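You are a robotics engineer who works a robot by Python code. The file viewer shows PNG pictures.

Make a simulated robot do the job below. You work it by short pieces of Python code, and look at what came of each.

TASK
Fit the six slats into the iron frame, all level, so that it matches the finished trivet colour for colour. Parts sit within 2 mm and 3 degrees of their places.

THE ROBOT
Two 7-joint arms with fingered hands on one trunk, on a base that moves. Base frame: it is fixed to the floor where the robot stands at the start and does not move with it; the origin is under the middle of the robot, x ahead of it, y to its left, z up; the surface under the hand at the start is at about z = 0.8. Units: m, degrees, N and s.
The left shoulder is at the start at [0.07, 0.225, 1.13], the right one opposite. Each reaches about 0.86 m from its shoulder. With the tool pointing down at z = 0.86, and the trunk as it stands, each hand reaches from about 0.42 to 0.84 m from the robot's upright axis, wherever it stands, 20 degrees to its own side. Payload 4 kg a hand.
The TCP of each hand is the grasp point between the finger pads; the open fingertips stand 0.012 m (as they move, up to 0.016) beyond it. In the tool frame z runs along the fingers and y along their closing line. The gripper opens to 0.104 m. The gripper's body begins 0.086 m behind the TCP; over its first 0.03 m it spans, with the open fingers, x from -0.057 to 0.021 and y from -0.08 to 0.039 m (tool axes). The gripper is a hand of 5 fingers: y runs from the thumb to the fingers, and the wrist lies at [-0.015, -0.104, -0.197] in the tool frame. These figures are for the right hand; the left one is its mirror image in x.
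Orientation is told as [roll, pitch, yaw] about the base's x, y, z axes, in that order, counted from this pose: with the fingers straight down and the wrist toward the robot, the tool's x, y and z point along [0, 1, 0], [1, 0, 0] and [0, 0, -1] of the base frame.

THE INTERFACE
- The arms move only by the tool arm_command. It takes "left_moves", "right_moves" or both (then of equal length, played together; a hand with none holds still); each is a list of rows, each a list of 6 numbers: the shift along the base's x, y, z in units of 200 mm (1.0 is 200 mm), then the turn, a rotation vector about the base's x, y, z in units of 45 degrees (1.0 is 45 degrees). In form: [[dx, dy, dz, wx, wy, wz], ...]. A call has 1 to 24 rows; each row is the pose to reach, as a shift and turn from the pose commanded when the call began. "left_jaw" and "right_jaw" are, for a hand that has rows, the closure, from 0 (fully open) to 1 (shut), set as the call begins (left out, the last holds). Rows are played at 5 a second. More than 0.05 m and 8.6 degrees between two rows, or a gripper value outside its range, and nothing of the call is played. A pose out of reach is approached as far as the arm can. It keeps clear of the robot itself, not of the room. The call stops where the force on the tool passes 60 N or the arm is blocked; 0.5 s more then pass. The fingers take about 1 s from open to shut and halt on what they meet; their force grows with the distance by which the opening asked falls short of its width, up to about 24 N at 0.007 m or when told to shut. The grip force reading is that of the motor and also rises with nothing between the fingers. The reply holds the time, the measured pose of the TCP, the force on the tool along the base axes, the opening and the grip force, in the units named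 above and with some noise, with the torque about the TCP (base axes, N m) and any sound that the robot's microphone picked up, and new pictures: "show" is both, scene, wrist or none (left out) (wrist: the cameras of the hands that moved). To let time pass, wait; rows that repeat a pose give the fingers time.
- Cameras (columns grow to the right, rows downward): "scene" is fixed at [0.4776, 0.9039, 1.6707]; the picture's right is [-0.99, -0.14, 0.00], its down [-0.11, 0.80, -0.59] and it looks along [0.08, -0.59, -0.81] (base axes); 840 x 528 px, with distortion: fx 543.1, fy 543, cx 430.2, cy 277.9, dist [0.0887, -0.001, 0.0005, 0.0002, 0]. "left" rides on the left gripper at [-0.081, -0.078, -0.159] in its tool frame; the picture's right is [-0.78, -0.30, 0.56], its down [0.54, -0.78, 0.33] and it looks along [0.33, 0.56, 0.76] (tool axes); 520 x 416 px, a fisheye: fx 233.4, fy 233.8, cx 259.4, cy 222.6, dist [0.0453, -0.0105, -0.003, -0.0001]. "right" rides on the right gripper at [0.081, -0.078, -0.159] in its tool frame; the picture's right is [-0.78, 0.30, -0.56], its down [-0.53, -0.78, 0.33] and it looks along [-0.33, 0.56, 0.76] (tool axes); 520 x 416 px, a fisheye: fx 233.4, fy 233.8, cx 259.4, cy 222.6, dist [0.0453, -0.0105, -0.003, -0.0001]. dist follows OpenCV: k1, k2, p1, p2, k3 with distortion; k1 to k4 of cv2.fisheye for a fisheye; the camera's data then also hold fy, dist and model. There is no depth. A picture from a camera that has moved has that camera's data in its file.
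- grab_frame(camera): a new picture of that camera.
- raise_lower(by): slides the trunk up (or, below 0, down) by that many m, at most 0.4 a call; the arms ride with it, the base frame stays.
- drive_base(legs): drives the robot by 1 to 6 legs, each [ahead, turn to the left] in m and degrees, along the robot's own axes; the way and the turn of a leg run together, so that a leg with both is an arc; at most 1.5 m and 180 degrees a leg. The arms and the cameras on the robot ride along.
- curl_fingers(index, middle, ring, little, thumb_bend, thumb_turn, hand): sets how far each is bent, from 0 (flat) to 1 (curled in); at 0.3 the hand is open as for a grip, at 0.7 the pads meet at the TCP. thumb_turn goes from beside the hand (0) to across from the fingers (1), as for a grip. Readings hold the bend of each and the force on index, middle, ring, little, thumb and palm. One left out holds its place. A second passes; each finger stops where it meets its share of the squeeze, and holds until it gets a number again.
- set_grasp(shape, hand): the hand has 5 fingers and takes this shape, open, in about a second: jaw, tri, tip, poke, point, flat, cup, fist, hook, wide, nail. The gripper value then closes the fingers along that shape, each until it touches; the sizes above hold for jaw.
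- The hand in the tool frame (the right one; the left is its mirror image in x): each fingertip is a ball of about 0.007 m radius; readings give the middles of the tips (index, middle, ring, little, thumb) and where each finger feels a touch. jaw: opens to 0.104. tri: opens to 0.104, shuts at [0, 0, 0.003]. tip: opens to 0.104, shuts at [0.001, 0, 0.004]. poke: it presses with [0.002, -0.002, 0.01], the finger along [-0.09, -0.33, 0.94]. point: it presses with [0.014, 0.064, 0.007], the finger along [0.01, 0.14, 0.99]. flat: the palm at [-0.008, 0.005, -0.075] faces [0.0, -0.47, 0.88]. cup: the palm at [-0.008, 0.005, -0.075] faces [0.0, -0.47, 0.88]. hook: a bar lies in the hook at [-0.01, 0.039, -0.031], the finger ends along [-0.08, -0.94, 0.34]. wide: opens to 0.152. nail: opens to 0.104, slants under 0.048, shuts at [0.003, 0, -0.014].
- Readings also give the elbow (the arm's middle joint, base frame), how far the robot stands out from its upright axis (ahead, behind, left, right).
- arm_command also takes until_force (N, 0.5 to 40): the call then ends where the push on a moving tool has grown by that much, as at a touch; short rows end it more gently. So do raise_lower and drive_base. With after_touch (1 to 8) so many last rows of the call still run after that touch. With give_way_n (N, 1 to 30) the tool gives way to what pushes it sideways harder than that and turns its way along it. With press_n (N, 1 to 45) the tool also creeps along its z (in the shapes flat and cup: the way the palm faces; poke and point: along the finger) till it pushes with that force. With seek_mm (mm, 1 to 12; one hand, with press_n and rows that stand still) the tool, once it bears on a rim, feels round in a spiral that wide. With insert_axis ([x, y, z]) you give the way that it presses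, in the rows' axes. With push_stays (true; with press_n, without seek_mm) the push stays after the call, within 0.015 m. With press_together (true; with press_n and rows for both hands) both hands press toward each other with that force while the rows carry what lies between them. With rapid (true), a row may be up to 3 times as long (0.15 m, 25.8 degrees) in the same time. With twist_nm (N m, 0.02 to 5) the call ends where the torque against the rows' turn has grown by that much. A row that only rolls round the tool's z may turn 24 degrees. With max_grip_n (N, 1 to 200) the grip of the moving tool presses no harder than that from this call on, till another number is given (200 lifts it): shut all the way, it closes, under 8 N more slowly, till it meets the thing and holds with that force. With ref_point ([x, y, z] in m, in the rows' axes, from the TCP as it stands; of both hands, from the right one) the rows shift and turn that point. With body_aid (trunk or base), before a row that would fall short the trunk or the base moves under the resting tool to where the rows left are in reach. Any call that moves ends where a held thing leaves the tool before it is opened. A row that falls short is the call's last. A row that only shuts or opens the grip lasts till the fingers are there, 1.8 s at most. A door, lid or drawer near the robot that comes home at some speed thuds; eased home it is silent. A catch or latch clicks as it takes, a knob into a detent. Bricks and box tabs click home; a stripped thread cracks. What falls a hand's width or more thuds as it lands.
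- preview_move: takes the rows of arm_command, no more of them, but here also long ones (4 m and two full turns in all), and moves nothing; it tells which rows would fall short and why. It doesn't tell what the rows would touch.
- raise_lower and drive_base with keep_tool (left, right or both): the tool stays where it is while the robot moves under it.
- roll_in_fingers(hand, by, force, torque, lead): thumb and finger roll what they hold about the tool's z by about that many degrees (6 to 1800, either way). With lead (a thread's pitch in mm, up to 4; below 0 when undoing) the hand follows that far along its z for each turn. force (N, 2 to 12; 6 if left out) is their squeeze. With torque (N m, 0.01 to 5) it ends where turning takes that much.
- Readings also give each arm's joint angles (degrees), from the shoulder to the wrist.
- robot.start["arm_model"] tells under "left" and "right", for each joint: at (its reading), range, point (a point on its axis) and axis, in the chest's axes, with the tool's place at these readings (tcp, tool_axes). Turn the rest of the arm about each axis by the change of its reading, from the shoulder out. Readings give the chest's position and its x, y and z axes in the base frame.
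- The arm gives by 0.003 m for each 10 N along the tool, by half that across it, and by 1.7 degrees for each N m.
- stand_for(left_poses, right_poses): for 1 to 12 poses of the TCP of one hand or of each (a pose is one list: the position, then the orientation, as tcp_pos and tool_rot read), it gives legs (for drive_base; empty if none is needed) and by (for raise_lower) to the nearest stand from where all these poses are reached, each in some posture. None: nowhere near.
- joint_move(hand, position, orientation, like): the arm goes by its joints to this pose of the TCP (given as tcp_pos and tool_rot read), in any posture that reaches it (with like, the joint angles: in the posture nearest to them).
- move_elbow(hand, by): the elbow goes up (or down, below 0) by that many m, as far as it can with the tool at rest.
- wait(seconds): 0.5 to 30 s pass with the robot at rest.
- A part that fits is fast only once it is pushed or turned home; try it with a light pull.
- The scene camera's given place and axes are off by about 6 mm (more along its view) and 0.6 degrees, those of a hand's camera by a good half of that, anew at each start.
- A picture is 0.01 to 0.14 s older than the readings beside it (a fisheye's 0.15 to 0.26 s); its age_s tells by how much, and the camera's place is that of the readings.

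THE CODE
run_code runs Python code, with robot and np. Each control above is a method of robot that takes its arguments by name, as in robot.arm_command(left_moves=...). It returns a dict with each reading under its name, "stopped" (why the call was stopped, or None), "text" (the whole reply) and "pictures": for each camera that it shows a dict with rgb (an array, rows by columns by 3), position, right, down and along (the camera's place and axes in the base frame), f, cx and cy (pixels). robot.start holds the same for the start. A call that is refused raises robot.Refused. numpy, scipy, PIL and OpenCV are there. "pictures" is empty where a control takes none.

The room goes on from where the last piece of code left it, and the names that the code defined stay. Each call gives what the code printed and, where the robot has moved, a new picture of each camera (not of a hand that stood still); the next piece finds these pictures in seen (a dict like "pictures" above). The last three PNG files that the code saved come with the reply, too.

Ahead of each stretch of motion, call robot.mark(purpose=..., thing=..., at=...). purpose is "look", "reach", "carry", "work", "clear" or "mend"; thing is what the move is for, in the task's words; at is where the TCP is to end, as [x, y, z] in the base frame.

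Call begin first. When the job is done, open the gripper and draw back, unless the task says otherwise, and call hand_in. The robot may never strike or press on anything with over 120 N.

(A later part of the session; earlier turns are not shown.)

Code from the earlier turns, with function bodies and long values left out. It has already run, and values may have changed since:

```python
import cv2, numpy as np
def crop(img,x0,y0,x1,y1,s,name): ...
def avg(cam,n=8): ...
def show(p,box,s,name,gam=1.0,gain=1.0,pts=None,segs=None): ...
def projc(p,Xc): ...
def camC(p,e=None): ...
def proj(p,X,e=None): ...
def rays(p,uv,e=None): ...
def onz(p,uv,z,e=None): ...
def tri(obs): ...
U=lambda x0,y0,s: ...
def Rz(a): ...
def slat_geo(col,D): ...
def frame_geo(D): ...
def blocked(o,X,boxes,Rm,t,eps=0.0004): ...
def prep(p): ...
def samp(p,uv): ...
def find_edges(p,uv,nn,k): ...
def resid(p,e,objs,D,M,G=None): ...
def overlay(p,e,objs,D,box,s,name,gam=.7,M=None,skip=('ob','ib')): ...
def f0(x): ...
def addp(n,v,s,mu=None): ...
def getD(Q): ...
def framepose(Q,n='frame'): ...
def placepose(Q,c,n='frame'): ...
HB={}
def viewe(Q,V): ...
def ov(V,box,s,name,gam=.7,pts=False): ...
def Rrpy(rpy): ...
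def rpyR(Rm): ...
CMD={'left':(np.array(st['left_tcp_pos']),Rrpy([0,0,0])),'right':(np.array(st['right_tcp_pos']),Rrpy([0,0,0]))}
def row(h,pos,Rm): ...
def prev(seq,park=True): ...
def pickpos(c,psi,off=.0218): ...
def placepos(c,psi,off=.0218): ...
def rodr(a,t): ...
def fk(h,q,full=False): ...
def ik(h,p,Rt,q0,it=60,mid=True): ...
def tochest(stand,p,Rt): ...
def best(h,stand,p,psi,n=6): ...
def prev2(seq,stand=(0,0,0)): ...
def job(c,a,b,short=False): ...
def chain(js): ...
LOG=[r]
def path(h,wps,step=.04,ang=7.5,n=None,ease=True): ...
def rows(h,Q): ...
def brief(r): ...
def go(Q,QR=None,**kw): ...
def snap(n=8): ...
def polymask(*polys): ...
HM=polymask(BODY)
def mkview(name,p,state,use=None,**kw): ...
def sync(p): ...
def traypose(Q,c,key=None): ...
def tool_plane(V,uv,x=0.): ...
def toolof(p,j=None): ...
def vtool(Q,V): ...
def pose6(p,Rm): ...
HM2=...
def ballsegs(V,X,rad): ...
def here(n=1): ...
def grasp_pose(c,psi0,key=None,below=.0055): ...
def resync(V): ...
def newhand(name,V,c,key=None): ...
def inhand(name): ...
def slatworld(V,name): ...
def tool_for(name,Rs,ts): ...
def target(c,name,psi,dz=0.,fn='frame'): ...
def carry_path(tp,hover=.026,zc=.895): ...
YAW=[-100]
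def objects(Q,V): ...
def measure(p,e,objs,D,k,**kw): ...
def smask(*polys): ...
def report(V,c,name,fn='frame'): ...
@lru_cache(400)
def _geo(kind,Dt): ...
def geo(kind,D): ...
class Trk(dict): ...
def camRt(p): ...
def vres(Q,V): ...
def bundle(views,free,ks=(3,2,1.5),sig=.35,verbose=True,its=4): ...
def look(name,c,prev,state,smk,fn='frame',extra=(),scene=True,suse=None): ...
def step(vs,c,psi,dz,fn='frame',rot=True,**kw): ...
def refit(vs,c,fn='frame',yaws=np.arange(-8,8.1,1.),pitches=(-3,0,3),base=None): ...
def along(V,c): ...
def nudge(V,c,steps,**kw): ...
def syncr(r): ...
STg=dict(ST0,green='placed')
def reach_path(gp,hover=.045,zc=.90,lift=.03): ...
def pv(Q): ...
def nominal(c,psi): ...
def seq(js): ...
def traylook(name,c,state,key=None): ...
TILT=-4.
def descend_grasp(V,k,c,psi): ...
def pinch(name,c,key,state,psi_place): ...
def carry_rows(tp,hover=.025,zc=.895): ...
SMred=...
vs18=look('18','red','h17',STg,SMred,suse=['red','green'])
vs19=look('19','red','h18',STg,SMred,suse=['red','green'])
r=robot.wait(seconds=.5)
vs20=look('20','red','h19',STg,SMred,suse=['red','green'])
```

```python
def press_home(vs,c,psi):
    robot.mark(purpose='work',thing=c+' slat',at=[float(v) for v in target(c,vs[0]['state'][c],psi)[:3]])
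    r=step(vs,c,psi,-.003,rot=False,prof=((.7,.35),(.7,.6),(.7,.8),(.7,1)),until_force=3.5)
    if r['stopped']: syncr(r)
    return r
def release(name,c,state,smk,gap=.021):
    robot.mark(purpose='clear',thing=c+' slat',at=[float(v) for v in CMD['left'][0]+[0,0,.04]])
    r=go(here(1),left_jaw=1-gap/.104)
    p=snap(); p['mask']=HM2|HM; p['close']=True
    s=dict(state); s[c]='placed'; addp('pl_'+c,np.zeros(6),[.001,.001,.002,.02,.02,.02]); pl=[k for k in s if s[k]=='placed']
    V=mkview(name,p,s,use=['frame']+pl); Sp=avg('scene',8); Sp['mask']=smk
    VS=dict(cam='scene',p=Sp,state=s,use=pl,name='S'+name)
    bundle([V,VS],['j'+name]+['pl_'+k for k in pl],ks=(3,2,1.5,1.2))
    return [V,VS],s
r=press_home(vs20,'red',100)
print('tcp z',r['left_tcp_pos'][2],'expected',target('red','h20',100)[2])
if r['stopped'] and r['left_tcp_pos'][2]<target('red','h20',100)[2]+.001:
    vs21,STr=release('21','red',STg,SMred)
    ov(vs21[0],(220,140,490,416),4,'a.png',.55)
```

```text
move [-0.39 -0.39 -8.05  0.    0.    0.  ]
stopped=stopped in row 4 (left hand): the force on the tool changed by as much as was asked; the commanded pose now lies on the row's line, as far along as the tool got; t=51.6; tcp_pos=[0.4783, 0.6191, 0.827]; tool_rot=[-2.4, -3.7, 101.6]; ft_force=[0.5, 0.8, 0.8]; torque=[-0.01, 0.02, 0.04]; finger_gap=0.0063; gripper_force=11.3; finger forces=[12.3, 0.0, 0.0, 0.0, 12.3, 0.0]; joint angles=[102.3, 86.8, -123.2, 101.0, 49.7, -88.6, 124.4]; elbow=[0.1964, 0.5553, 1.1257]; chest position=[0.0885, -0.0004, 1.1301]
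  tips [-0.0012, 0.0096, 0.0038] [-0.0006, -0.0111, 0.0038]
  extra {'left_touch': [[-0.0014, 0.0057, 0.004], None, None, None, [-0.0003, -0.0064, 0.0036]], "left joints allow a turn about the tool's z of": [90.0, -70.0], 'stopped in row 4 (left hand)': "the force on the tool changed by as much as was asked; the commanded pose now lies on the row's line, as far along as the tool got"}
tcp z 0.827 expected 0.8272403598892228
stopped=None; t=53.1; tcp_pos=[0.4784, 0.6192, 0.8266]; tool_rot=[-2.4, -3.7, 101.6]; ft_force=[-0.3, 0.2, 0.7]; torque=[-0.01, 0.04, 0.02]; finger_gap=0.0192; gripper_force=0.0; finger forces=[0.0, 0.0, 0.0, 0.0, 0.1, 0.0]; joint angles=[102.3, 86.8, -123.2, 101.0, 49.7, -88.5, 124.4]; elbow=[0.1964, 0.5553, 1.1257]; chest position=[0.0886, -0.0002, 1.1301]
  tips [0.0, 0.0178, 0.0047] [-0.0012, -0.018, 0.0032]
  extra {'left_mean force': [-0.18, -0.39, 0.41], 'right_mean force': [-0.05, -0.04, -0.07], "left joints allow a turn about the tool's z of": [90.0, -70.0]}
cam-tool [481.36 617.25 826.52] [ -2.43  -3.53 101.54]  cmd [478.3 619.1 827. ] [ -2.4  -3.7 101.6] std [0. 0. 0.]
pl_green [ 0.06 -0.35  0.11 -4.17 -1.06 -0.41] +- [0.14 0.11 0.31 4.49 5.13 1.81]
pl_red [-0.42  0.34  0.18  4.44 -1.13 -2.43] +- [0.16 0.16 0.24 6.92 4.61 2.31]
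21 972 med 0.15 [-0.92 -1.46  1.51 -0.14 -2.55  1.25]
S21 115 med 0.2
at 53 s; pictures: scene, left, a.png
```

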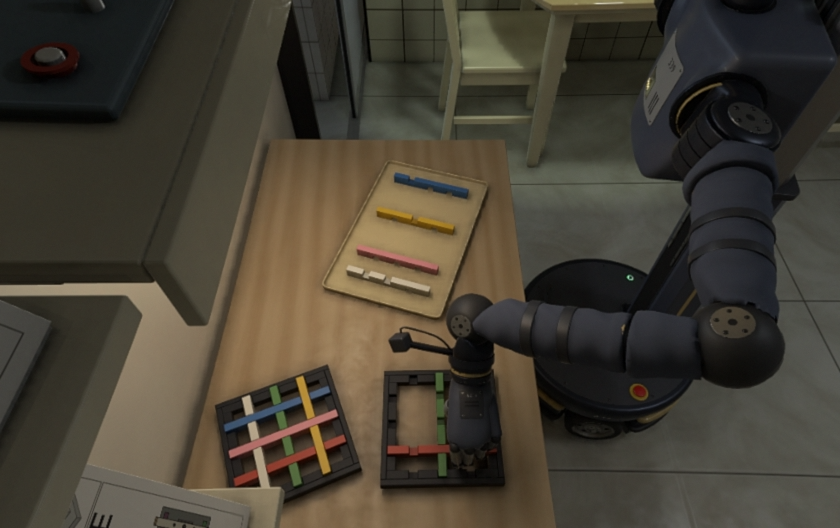

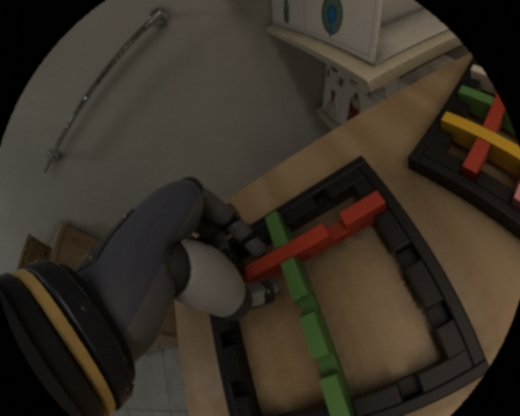

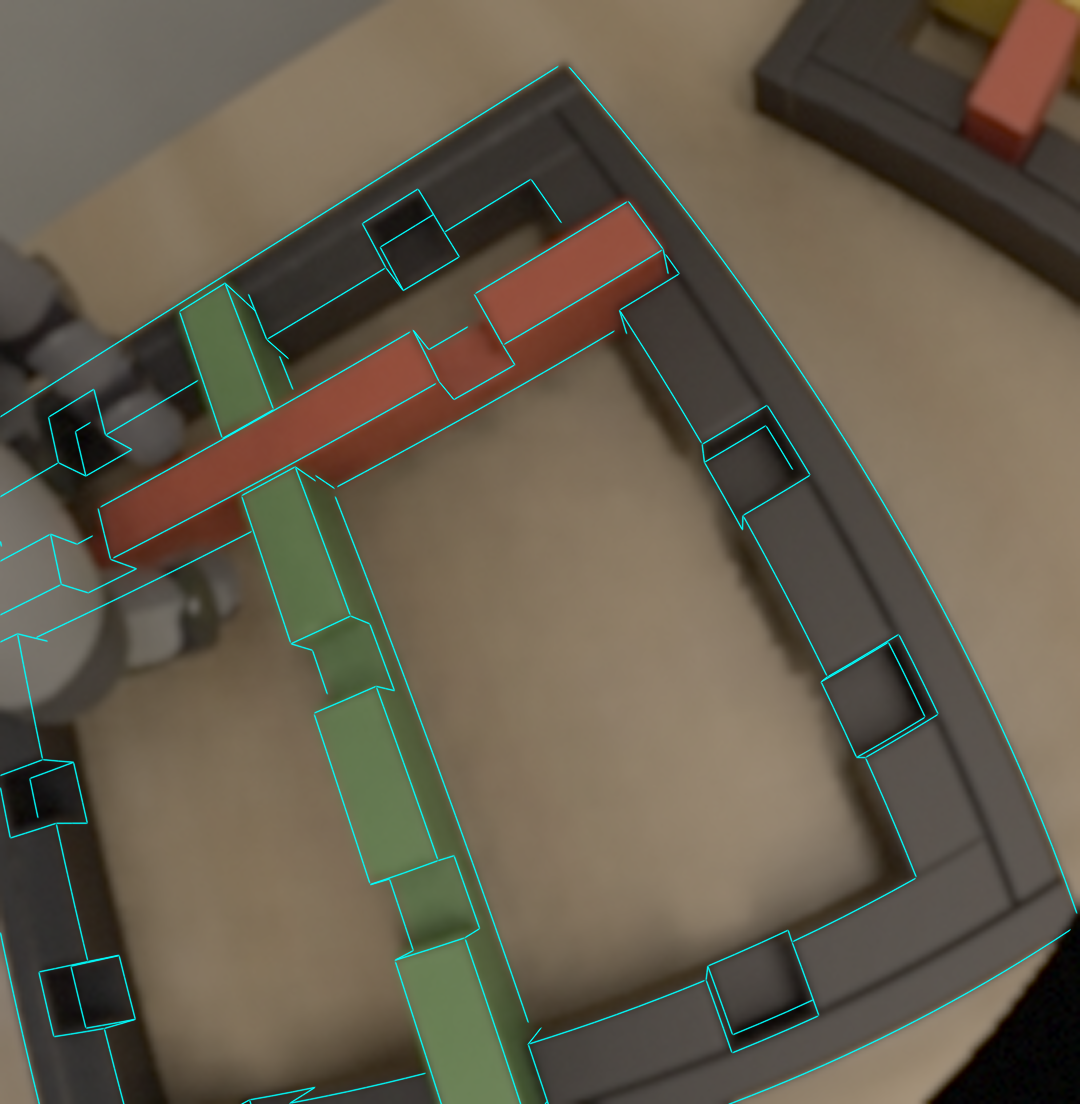

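```python
def goto_slat(vs,c,psi,state,name,jaw=None):
    resync(vs[0]); gp=grasp_pose(c,psi); Q=reach_path(gp,hover=.026); c0=pose6(*CMD['left']); c0[5]=YAW[0]+(c0[5]-YAW[0]+180)%360-180
    Q=np.r_[[c0+[0,0,.012,0,0,0]],Q]; Q[1,2]+=.004
    t=robot.preview_move(left_moves=rows('left',Q))['text'].split('\n')[0]; print(len(Q),t)
    if not t.startswith('every'): return None,None
    robot.mark(purpose='reach',thing=c+' slat',at=[float(v) for v in gp[:3]])
    r=go(Q,**({} if jaw is None else dict(left_jaw=jaw))); YAW[0]=Q[-1,5]
    r=robot.wait(seconds=.5); brief(r)
    return traylook(name,c,state)
V22,k22=goto_slat(vs21,'white',81,STr,'22')
ov(V22,(200,110,480,416),4,'a.png',.55)
```

```text
13 every row is in reach
stopped=None; t=56.2; tcp_pos=[0.6289, 0.318, 0.8512]; tool_rot=[0.4, -4.4, 81.4]; ft_force=[0.1, -0.1, 0.0]; torque=[0.0, -0.01, 0.01]; finger_gap=0.0192; gripper_force=0.1; finger forces=[0.0, 0.0, 0.0, 0.0, 0.0, 0.0]; joint angles=[95.3, 41.8, -113.7, 98.5, 63.9, -101.1, 139.3]; elbow=[0.4191, 0.4288, 1.1502]; chest position=[0.0877, 0.0001, 1.1327]
  tips [0.0, 0.0178, 0.0047] [-0.0012, -0.018, 0.0032]
  extra {"left joints allow a turn about the tool's z of": [110.0, -50.0]}
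stopped=None; t=56.7; tcp_pos=[0.6288, 0.3178, 0.8514]; tool_rot=[0.2, -4.2, 81.4]; ft_force=[0.4, 0.3, 0.6]; torque=[0.03, 0.01, -0.01]; finger_gap=0.0192; gripper_force=0.1; finger forces=[0.0, 0.0, 0.1, 0.0, 0.0, 0.0]; joint angles=[95.3, 41.9, -113.7, 98.7, 63.9, -101.1, 139.4]; elbow=[0.4164, 0.4344, 1.1498]; chest position=[0.0879, 0.0001, 1.1326]
  tips [0.0, 0.0178, 0.0047] [-0.0012, -0.018, 0.0032]
  extra {'left_mean force': [0.35, -0.15, -0.12], 'right_mean force': [0.13, 0.18, -0.44]}
cam-tool [628.32 318.94 852.17] [ 0.26 -4.3  81.28]  cmd [628.84 320.5  852.13] [-0.   -4.   81.41] std [0. 0. 0.]
t22 [ 650.55  316.73 -147.27] +- [0.25 0.18 2.11]
22 383 med 0.11 [ 0.53 -0.48  0.12  0.22 -0.51 -3.21]
shift [ 0.34 -0.04  0.16]
at 57 s; pictures: scene, left, a.png
```

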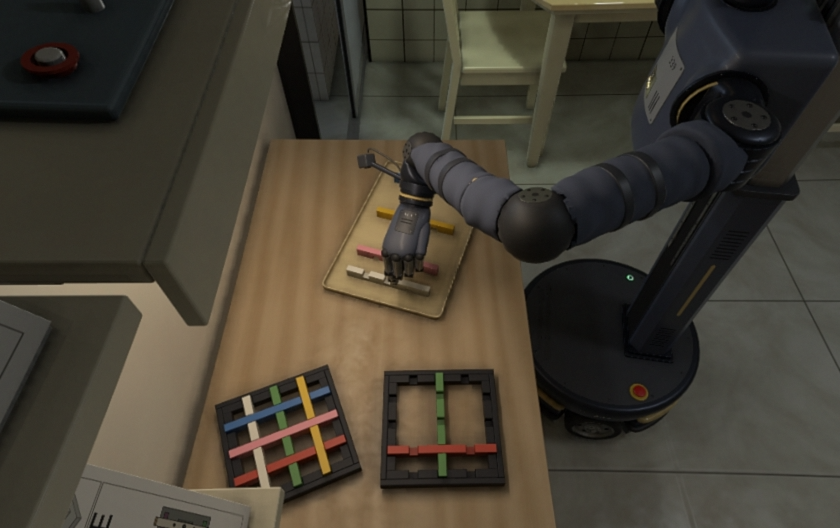

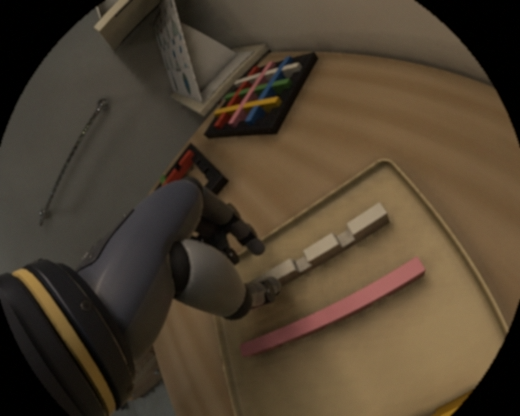

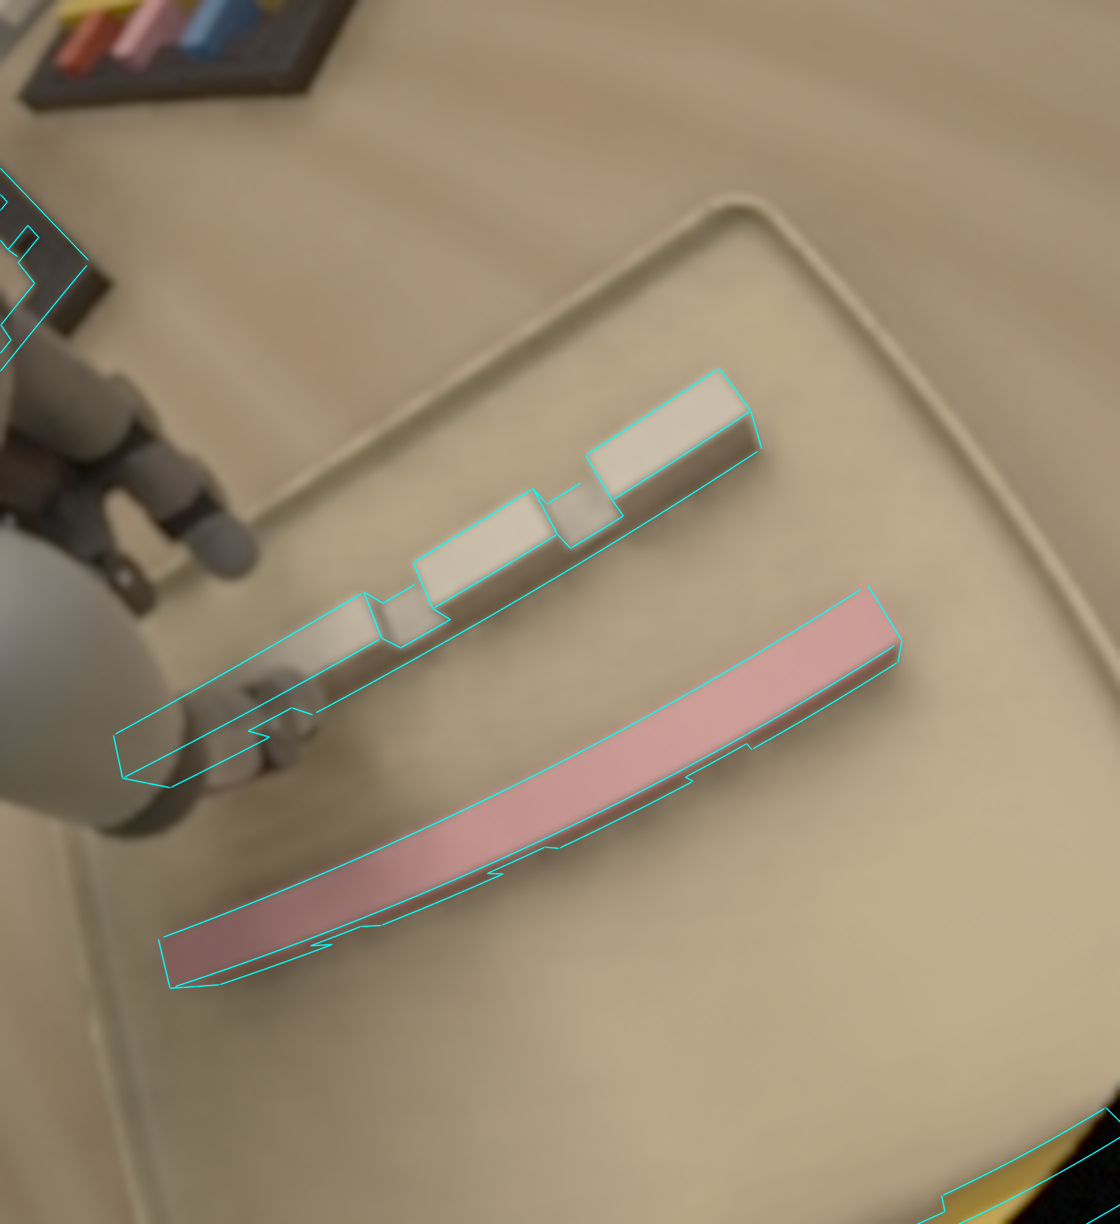

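```python
def descend_grasp(V,k,c,psi,gap=.026):
    resync(V); gp=grasp_pose(c,psi,k); cc=pose6(*CMD['left']); print('move',np.round((gp-cc)*[1000,1000,1000,1,1,1],2))
    return go(np.array([cc+(gp-cc)*[s,s,z,s,s,s] for s,z in((1,.35),(1,.7),(1,1))]),until_force=3,left_jaw=1-gap/.104)
r=descend_grasp(V22,k22,'white',81)
```

```text
move [  0.16   1.23 -25.84  -0.17   0.39   0.14]
stopped=None; t=58.1; tcp_pos=[0.6291, 0.3209, 0.8254]; tool_rot=[0.1, -3.8, 81.3]; ft_force=[0.3, -0.3, -0.1]; torque=[-0.01, 0.02, 0.01]; finger_gap=0.0224; gripper_force=0.1; finger forces=[0.0, 0.0, 0.1, 0.0, 0.1, 0.0]; joint angles=[92.4, 41.7, -114.1, 97.1, 62.0, -98.6, 140.0]; elbow=[0.4171, 0.4324, 1.1356]; chest position=[0.088, 0.0001, 1.1326]
  tips [-0.0001, 0.0199, 0.0048] [0.0002, -0.0209, 0.0032]
  extra {"left joints allow a turn about the tool's z of": [110.0, -50.0]}
at 58 s; pictures: scene, left
```

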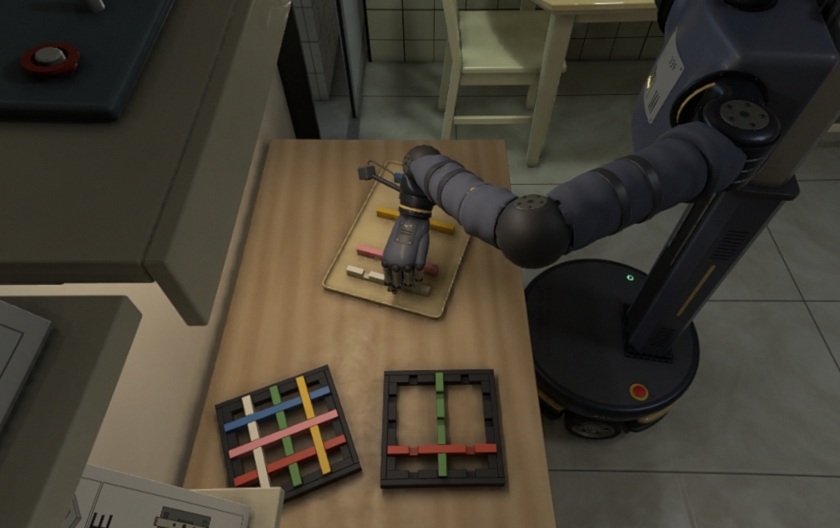

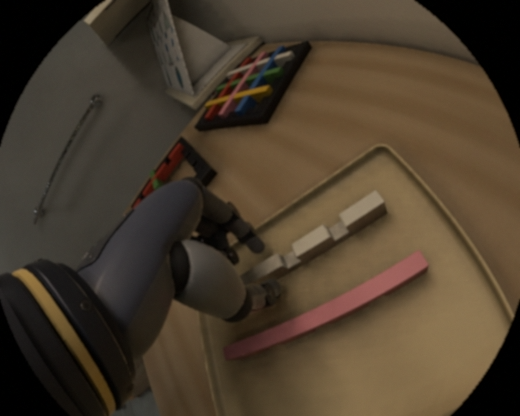

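```python
def carry(c,tp):
    Q=carry_rows(tp); t=robot.preview_move(left_moves=rows('left',Q))['text'].split('\n')[0]; print(len(Q),t)
    ff=LOG[-1]['left_finger forces']
    if not t.startswith('every') or min(ff[0],ff[4])<8 or abs(tp[3])>3 or abs(tp[4]-TILT)>4: print('not carried'); return None
    robot.mark(purpose='carry',thing=c+' slat',at=[float(v) for v in tp[:3]])
    r=go(Q); YAW[0]=Q[-1,5]
    r=robot.wait(seconds=.5); brief(r); return r
V23,tp=pinch('23','white',k22,STr,10)
ov(V23,(220,130,440,350),4,'a.png',.55)
r=carry('white',tp)
Sp=avg('scene',8); show(Sp,(350,330,530,510),6,'b.png',gam=.55)
```

```text
stopped=None; t=59.6; tcp_pos=[0.629, 0.3209, 0.8256]; tool_rot=[0.1, -3.9, 81.4]; ft_force=[-0.2, 0.3, -0.1]; torque=[0.01, -0.02, -0.01]; finger_gap=0.0052; gripper_force=12.2; finger forces=[11.6, 0.1, 0.0, 0.0, 11.7, 0.1]; joint angles=[92.4, 41.7, -114.1, 97.1, 62.0, -98.7, 140.0]; elbow=[0.4171, 0.4324, 1.1356]; chest position=[0.088, 0.0001, 1.1326]
  tips [-0.0016, 0.0073, 0.0045] [0.0012, -0.0132, 0.0027]
  extra {'left_mean force': [0.27, -0.14, 0.18], 'left_touch': [[-0.0015, 0.0045, 0.0041], None, None, None, [-0.0001, -0.008, 0.0024]], 'right_mean force': [0.23, -0.02, -0.14], "left joints allow a turn about the tool's z of": [110.0, -50.0]}
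cam-tool [629.99 321.22 827.04] [ 0.12 -3.77 81.34]  cmd [629.18 320.4  826.13] [ 0.   -4.   81.56] std [0. 0. 0.]
h23 [-21.13  -2.31  18.24 -18.74 -41.67  54.26] +- [ 0.47  0.4   0.87 22.88 24.45 11.37]
23 302 med 0.11 [ 0.08 -0.07  0.58  0.98 -1.08 -2.1 ]
slat [0.6507 0.3176 0.8083] [  1.2402  -2.184  -11.6472] tray [0.6505 0.3167 0.8085] -8.437827112058637
place [ 0.5493  0.607   0.8311  2.3246 -2.7674 13.2439]
13 every row is in reach
stopped=None; t=62.7; tcp_pos=[0.5478, 0.6073, 0.8561]; tool_rot=[2.2, -2.9, 13.6]; ft_force=[0.5, 0.5, 0.1]; torque=[-0.01, 0.03, 0.01]; finger_gap=0.0049; gripper_force=12.7; finger forces=[11.8, 0.0, 0.0, 0.0, 11.7, 0.0]; joint angles=[104.8, 98.1, -116.7, 94.9, 72.9, -40.0, 18.0]; elbow=[0.1336, 0.5538, 1.1153]; chest position=[0.0886, 0.0001, 1.1287]
  tips [-0.0015, 0.008, 0.0046] [-0.0009, -0.0131, 0.0036]
  extra {'left_touch': [[-0.0009, 0.0045, 0.0049], None, None, None, [-0.0014, -0.0081, 0.0031]], "left joints allow a turn about the tool's z of": [130.0, -180.0]}
stopped=None; t=63.2; tcp_pos=[0.5477, 0.6073, 0.8561]; tool_rot=[2.3, -2.9, 13.7]; ft_force=[-0.5, 0.3, -0.7]; torque=[0.0, 0.02, 0.02]; finger_gap=0.0049; gripper_force=12.1; finger forces=[11.8, 0.0, 0.1, 0.0, 11.7, 0.1]; joint angles=[104.8, 98.2, -116.7, 95.0, 72.7, -40.0, 18.3]; elbow=[0.1336, 0.5538, 1.1153]; chest position=[0.0886, 0.0001, 1.1287]
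  tips [-0.0015, 0.008, 0.0046] [-0.0009, -0.0131, 0.0036]
  extra {'left_mean force': [-0.47, 0.2, -0.28], 'left_touch': [[-0.0008, 0.0043, 0.0041], None, None, None, [-0.0009, -0.0078, 0.0026]], 'right_mean force': [0.36, 0.06, 0.12]}
at 63 s; pictures: scene, left, a.png, b.png
```

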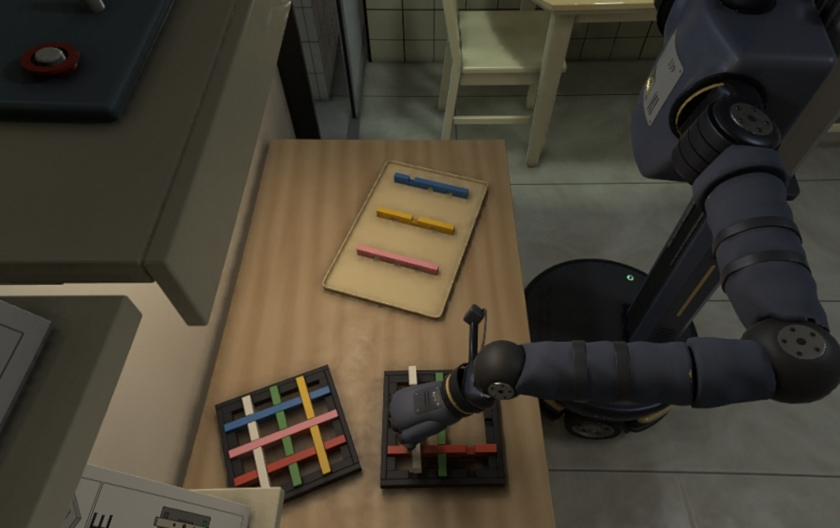

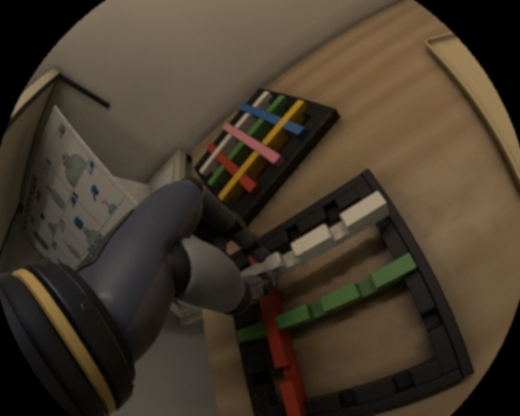

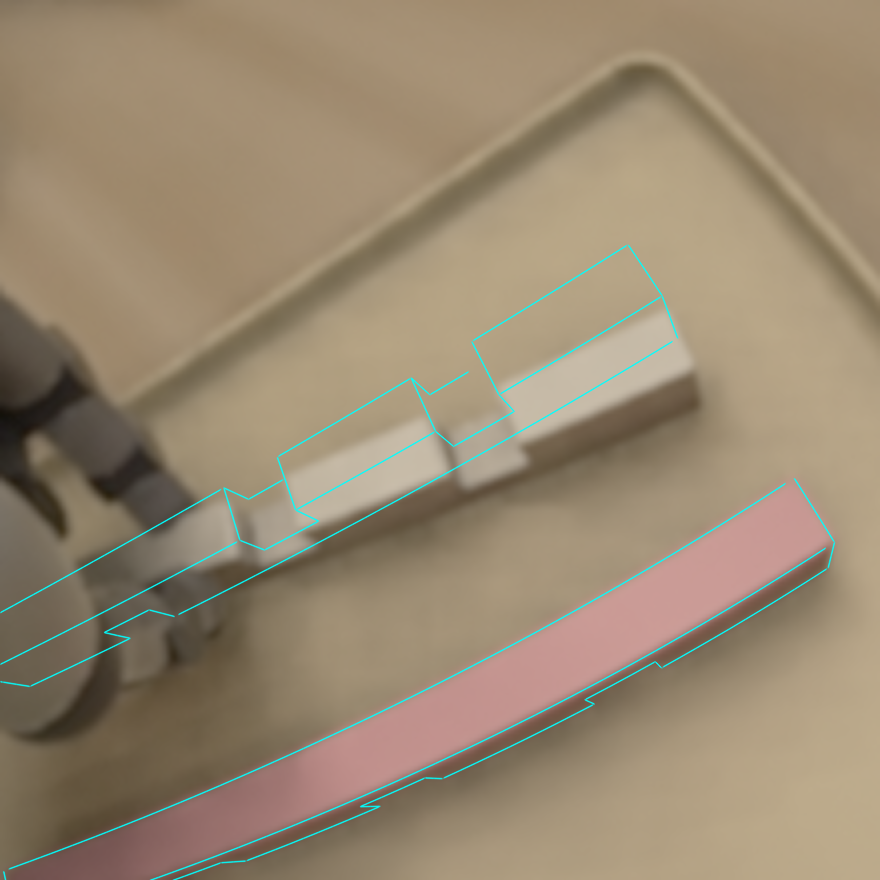

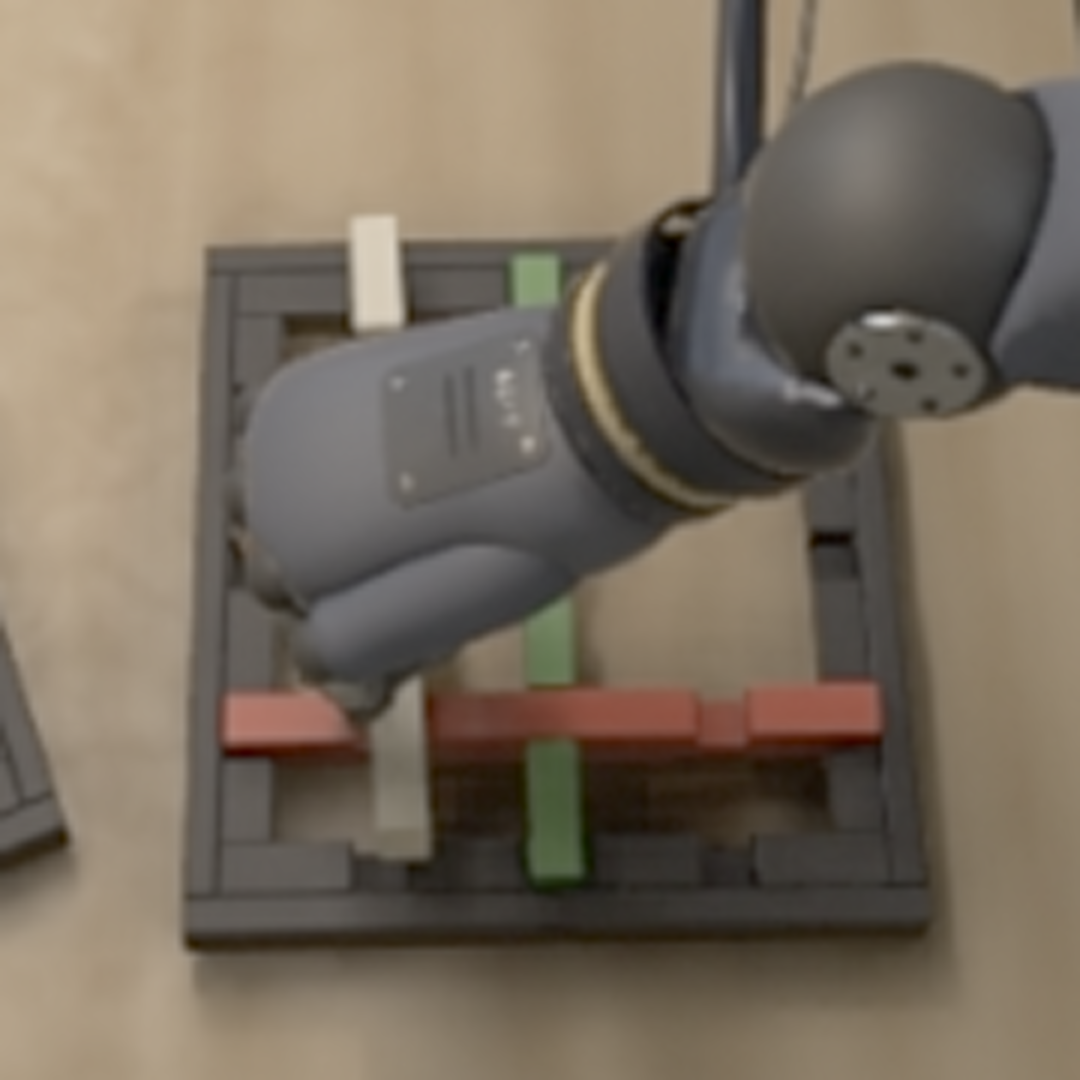

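```python
SMw=smask([[386,395],[396,386],[420,383],[440,379],[452,366],[470,340],[840,340],[840,400],[497,410],[447,429],[422,442],[415,446],[410,453],[396,445],[386,425]])
HB['hnom']=HB['h23']; addp('hnom',[-.0211,-.0023,.0172,0,0,0],1)
vs24=look('24','white','hnom',STr,SMw,suse=['white','red','green'])
refit(vs24,'white',yaws=np.arange(-4,8,1.),pitches=(-2,0,2),base='hnom')
ov(vs24[0],(220,140,490,416),4,'a.png',.55); ov(vs24[1],(370,355,520,500),7,'b.png',.55)
```

```text
cam-tool [549.29 606.4  856.2 ] [ 2.26 -2.79 13.54]  cmd [549.31 607.05 856.09] [ 2.32 -2.77 13.24] std [0. 0. 0.]
h24 [-21.68  -3.67  16.73   3.44  14.74  21.4 ] +- [0.13 0.15 0.33 6.34 5.64 2.19]
24 1074 med 0.17 [ 0.4   1.24 -1.1  -0.28 -1.27 -1.11]
S24 139 med 0.14 
slat in place axes: mid [ 1.27 -3.06 26.78] ends [array([-82.08,  -6.61,  31.25]), array([84.63,  0.48, 22.3 ])] rot [-1.17  3.07  2.44]
(np.float64(186.40015794676043), np.float64(2.0), 0)
h24 [-21.67  -3.69  16.67   3.86  14.94 -13.38] +- [0.13 0.15 0.33 6.38 5.71 2.2 ]
24 1074 med 0.17 [ 0.39  1.24 -1.09 -0.3  -1.25 -1.11]
S24 139 med 0.14 
slat in place axes: mid [ 1.26 -3.09 26.83] ends [array([-82.09,  -6.63,  31.32]), array([84.62,  0.44, 22.35])] rot [-1.21  3.08  2.43]
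at 63 s; pictures: a.png, b.png
```

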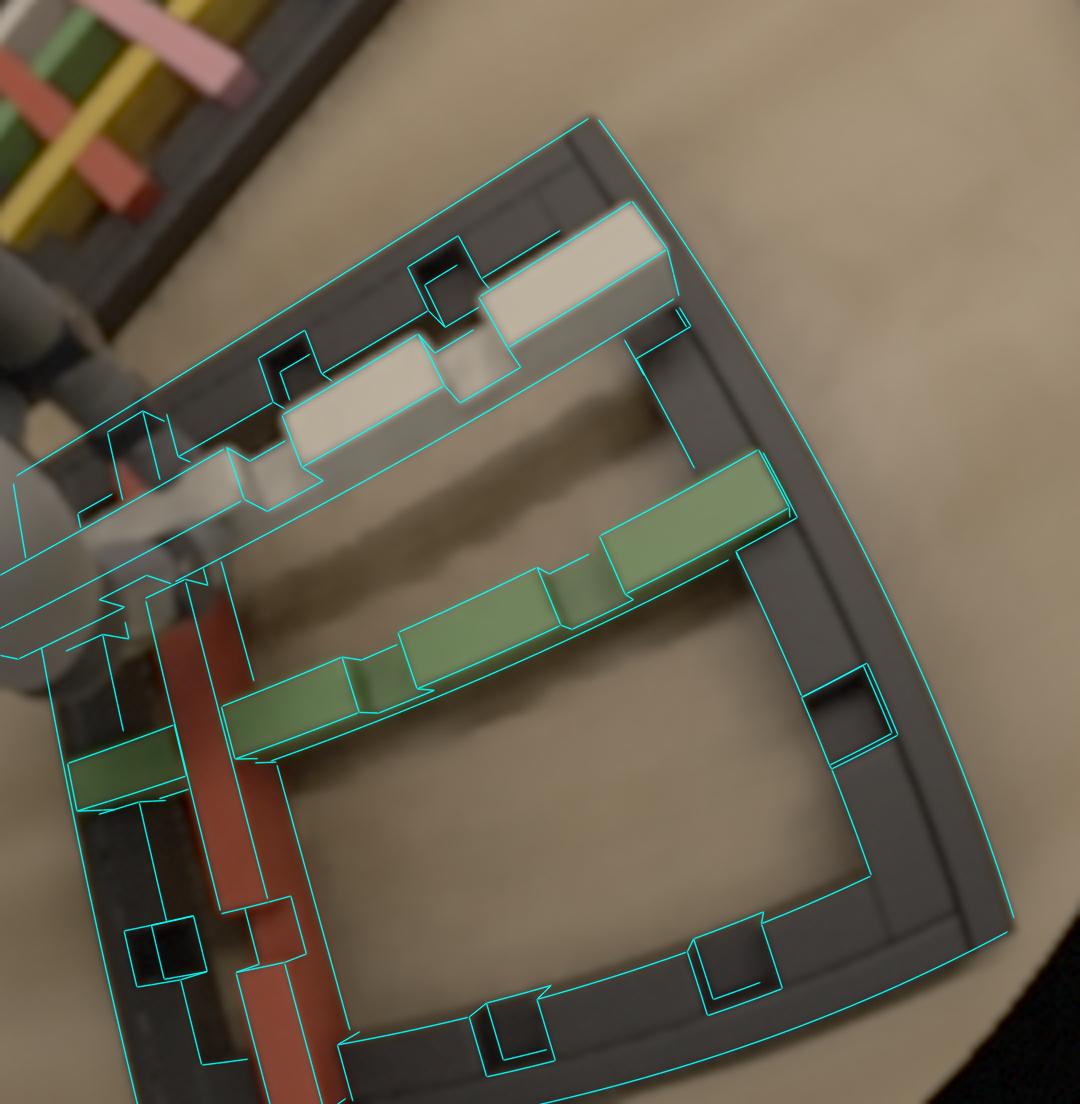

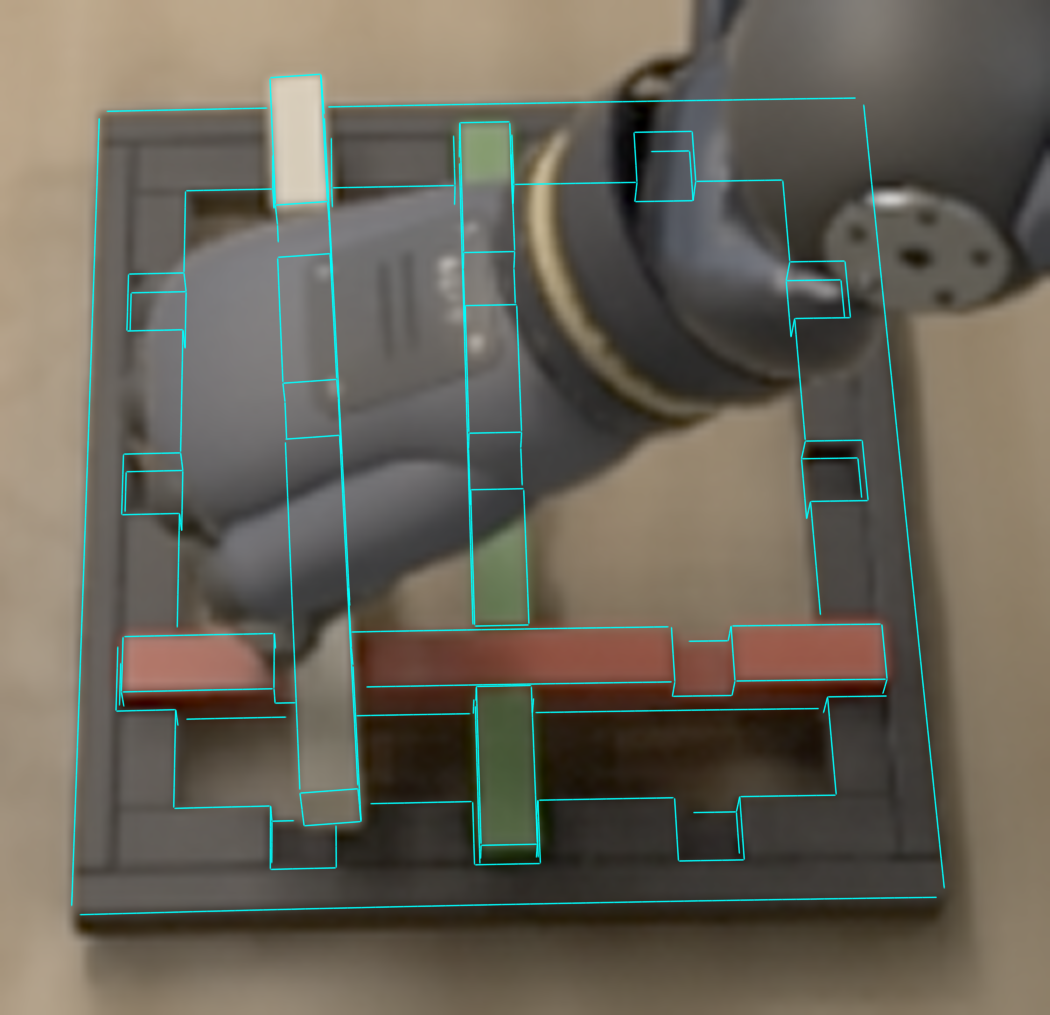

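```python
r=step(vs24,'white',10,.0205,prof=((.6,.4),(1,1)))
r=robot.wait(seconds=.5); brief(r)
SMw=smask([[386,395],[396,386],[420,383],[440,379],[452,366],[470,340],[840,340],[840,410],[497,418],[447,436],[424,448],[418,452],[410,460],[396,452],[386,430]])
vs25=look('25','white','h24',STr,SMw,suse=['white','red','green'])
ov(vs25[0],(220,140,490,416),4,'a.png',.55); ov(vs25[1],(370,355,520,500),6,'b.png',.55)
```

```text
move [ 3.2   2.71 -7.44 -3.1  -1.16 -2.28]
stopped=None; t=64.0; tcp_pos=[0.5512, 0.6082, 0.8473]; tool_rot=[-0.8, -3.9, 11.3]; ft_force=[-0.9, -0.1, -0.9]; torque=[0.01, 0.0, -0.01]; finger_gap=0.0049; gripper_force=11.8; finger forces=[11.8, 0.1, 0.0, 0.0, 11.8, 0.1]; joint angles=[109.5, 98.2, -122.5, 91.5, 81.7, -36.2, 8.9]; elbow=[0.1343, 0.5547, 1.1085]; chest position=[0.0885, 0.0004, 1.1292]
  tips [-0.0015, 0.008, 0.0046] [-0.0009, -0.0131, 0.0036]
  extra {'left_touch': [[-0.0008, 0.0039, 0.0033], None, None, None, [-0.0009, -0.008, 0.0037]], "left joints allow a turn about the tool's z of": [110.0, -190.0]}
stopped=None; t=64.5; tcp_pos=[0.5512, 0.6081, 0.8476]; tool_rot=[-0.8, -3.9, 11.3]; ft_force=[0.2, -0.2, -0.8]; torque=[0.01, -0.02, 0.02]; finger_gap=0.0049; gripper_force=11.9; finger forces=[11.8, 0.0, 0.0, 0.0, 11.9, 0.0]; joint angles=[109.5, 98.2, -122.4, 91.6, 81.6, -36.2, 9.0]; elbow=[0.1343, 0.5547, 1.1085]; chest position=[0.0886, 0.0003, 1.1291]
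  tips [-0.0015, 0.008, 0.0046] [-0.0009, -0.0131, 0.0036]
  extra {'left_mean force': [-0.14, 0.08, -0.22], 'left_touch': [[-0.0004, 0.0043, 0.0041], None, None, None, [-0.0016, -0.0077, 0.0032]], 'right_mean force': [-0.2, 0.12, 0.23]}
cam-tool [550.82 608.11 847.68] [-0.89 -3.99 11.2 ]  cmd [550.82 608.88 848.99] [-0.82 -4.   11.35] std [0. 0. 0.]
h25 [-21.69  -3.78  16.47   0.54   0.58  -0.72] +- [0.14 0.17 0.37 6.32 6.6  2.6 ]
25 1075 med 0.16 [-0.43 -0.82 -1.21 -0.17 -0.42  0.5 ]
S25 116 med 0.22 
slat in place axes: mid [ 1.17 -0.31 20.88] ends [array([-82.38,  -0.14,  20.88]), array([84.72, -0.47, 20.88])] rot [-0.05  0.   -0.11]
at 64 s; pictures: scene, left, a.png, b.png
```

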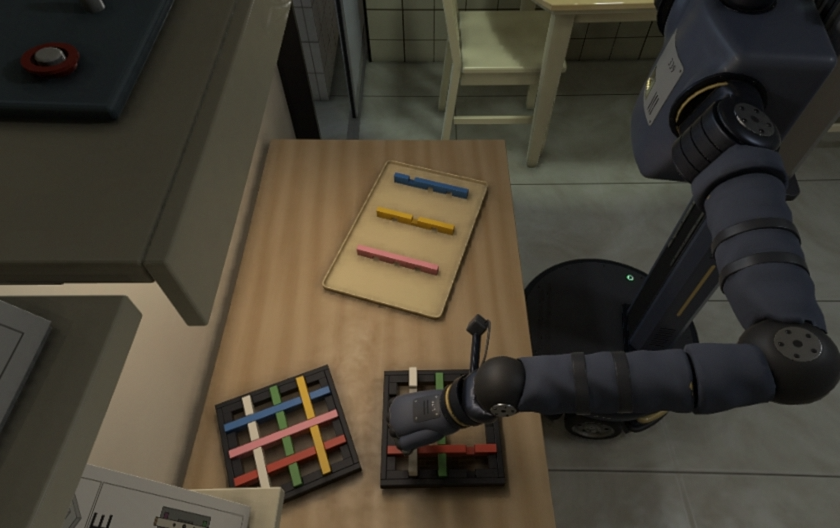

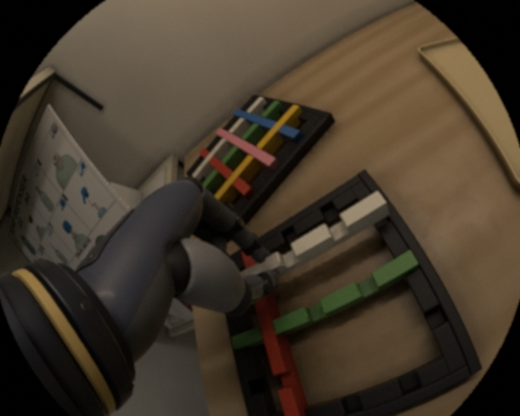

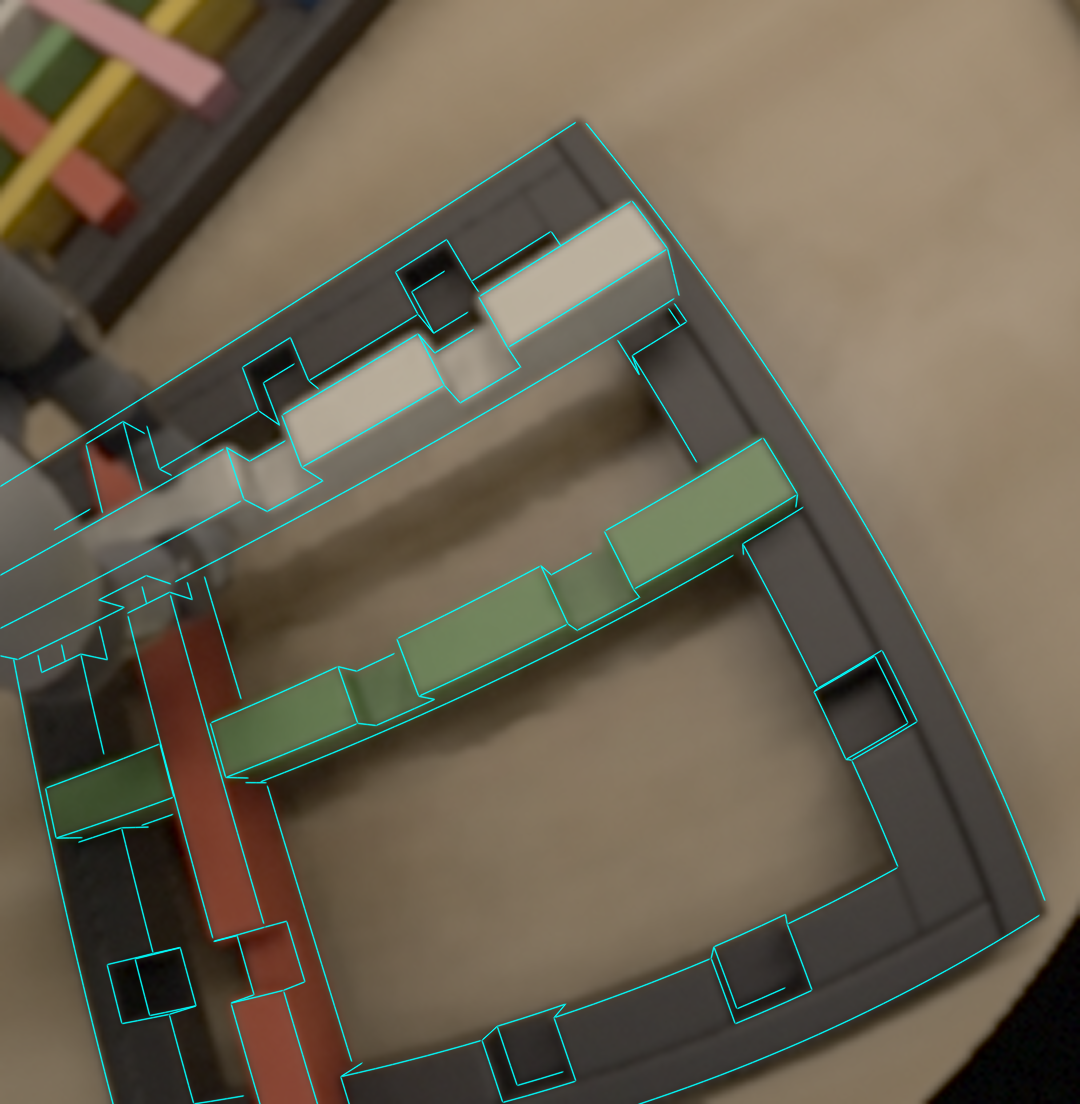

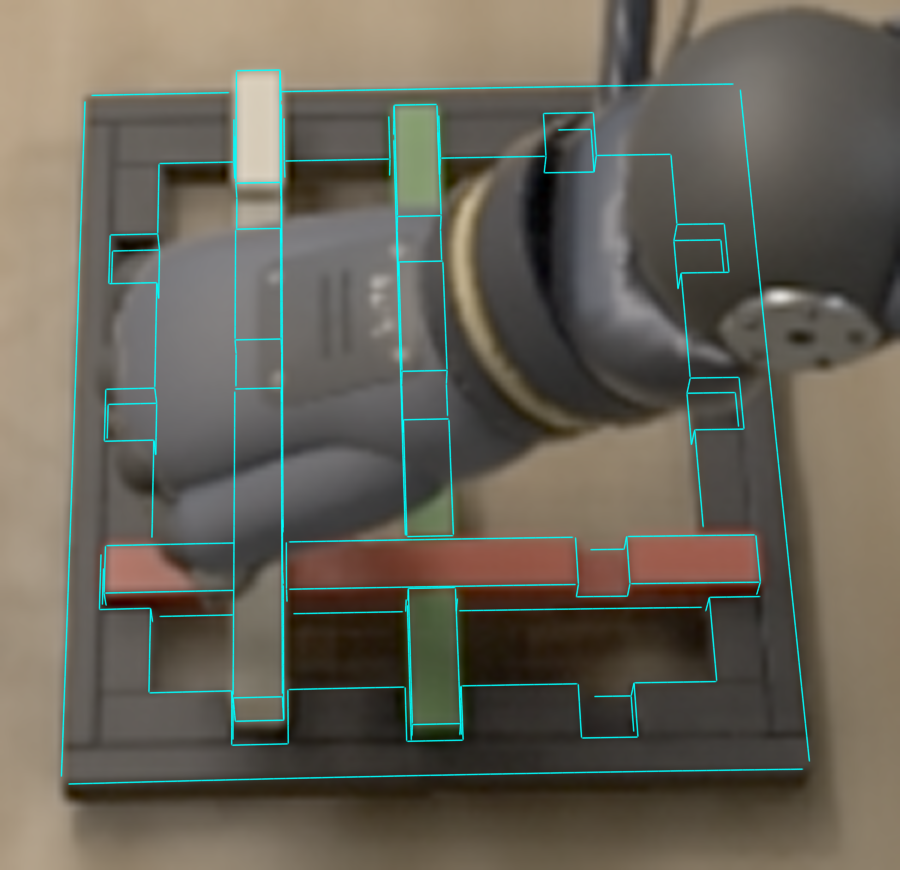

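```python
r=step(vs25,'white',10,.0128,rot=False,prof=((1,.15),(1,.6),(1,1)),until_force=2.5)
r=robot.wait(seconds=.5); brief(r)
vs26=look('26','white','h25',STr,SMw,suse=['white','red','green'])
ov(vs26[0],(220,140,490,416),3.5,'a.png',.55); ov(vs26[1],(370,355,520,500),6,'b.png',.55)
```

```text
move [ 0.09  1.2  -8.08  0.    0.    0.  ]
stopped=None; t=65.5; tcp_pos=[0.5503, 0.6116, 0.8402]; tool_rot=[-0.8, -3.8, 11.1]; ft_force=[-1.0, -0.1, -0.2]; torque=[-0.01, 0.0, -0.02]; finger_gap=0.0049; gripper_force=12.4; finger forces=[11.7, 0.0, 0.0, 0.1, 11.7, 0.0]; joint angles=[108.6, 97.7, -123.4, 90.7, 82.2, -34.4, 8.7]; elbow=[0.1356, 0.5569, 1.1098]; chest position=[0.0886, 0.0003, 1.1291]
  tips [-0.0015, 0.008, 0.0046] [-0.0009, -0.0131, 0.0036]
  extra {'left_touch': [[-0.0008, 0.0039, 0.0044], None, None, None, [-0.0008, -0.008, 0.003]], "left joints allow a turn about the tool's z of": [100.0, -190.0]}
stopped=None; t=66.0; tcp_pos=[0.5505, 0.6113, 0.8404]; tool_rot=[-0.8, -3.8, 11.1]; ft_force=[-0.2, -0.2, -0.4]; torque=[0.02, -0.01, 0.0]; finger_gap=0.0049; gripper_force=12.0; finger forces=[11.6, 0.0, 0.0, 0.0, 11.7, 0.1]; joint angles=[108.6, 97.7, -123.4, 90.7, 82.2, -34.4, 8.7]; elbow=[0.1356, 0.5569, 1.1098]; chest position=[0.0886, 0.0002, 1.1291]
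  tips [-0.0015, 0.008, 0.0046] [-0.0009, -0.0131, 0.0036]
  extra {'left_mean force': [-0.52, -0.2, -0.27], 'left_touch': [[-0.0011, 0.0039, 0.0044], None, None, None, [-0.0007, -0.0081, 0.0028]], 'right_mean force': [-0.04, -0.02, 0.53]}
cam-tool [551.27 609.81 840.99] [-0.79 -3.91 11.18]  cmd [550.97 608.93 841.09] [-0.85 -3.99 11.19] std [0. 0. 0.]
h26 [-21.83  -3.69  16.67  13.87  -0.47 -18.26] +- [0.14 0.19 0.37 7.42 6.68 2.68]
26 1089 med 0.16 [ 0.43  0.72 -0.13  0.65 -0.59 -1.01]
S26 114 med 0.24 
slat in place axes: mid [-0.68 -0.04 12.15] ends [array([-84.22,  -1.43,  12.05]), array([82.85,  1.34, 12.24])] rot [-0.87 -0.07  0.95]
at 66 s; pictures: scene, left, a.png, b.png
```

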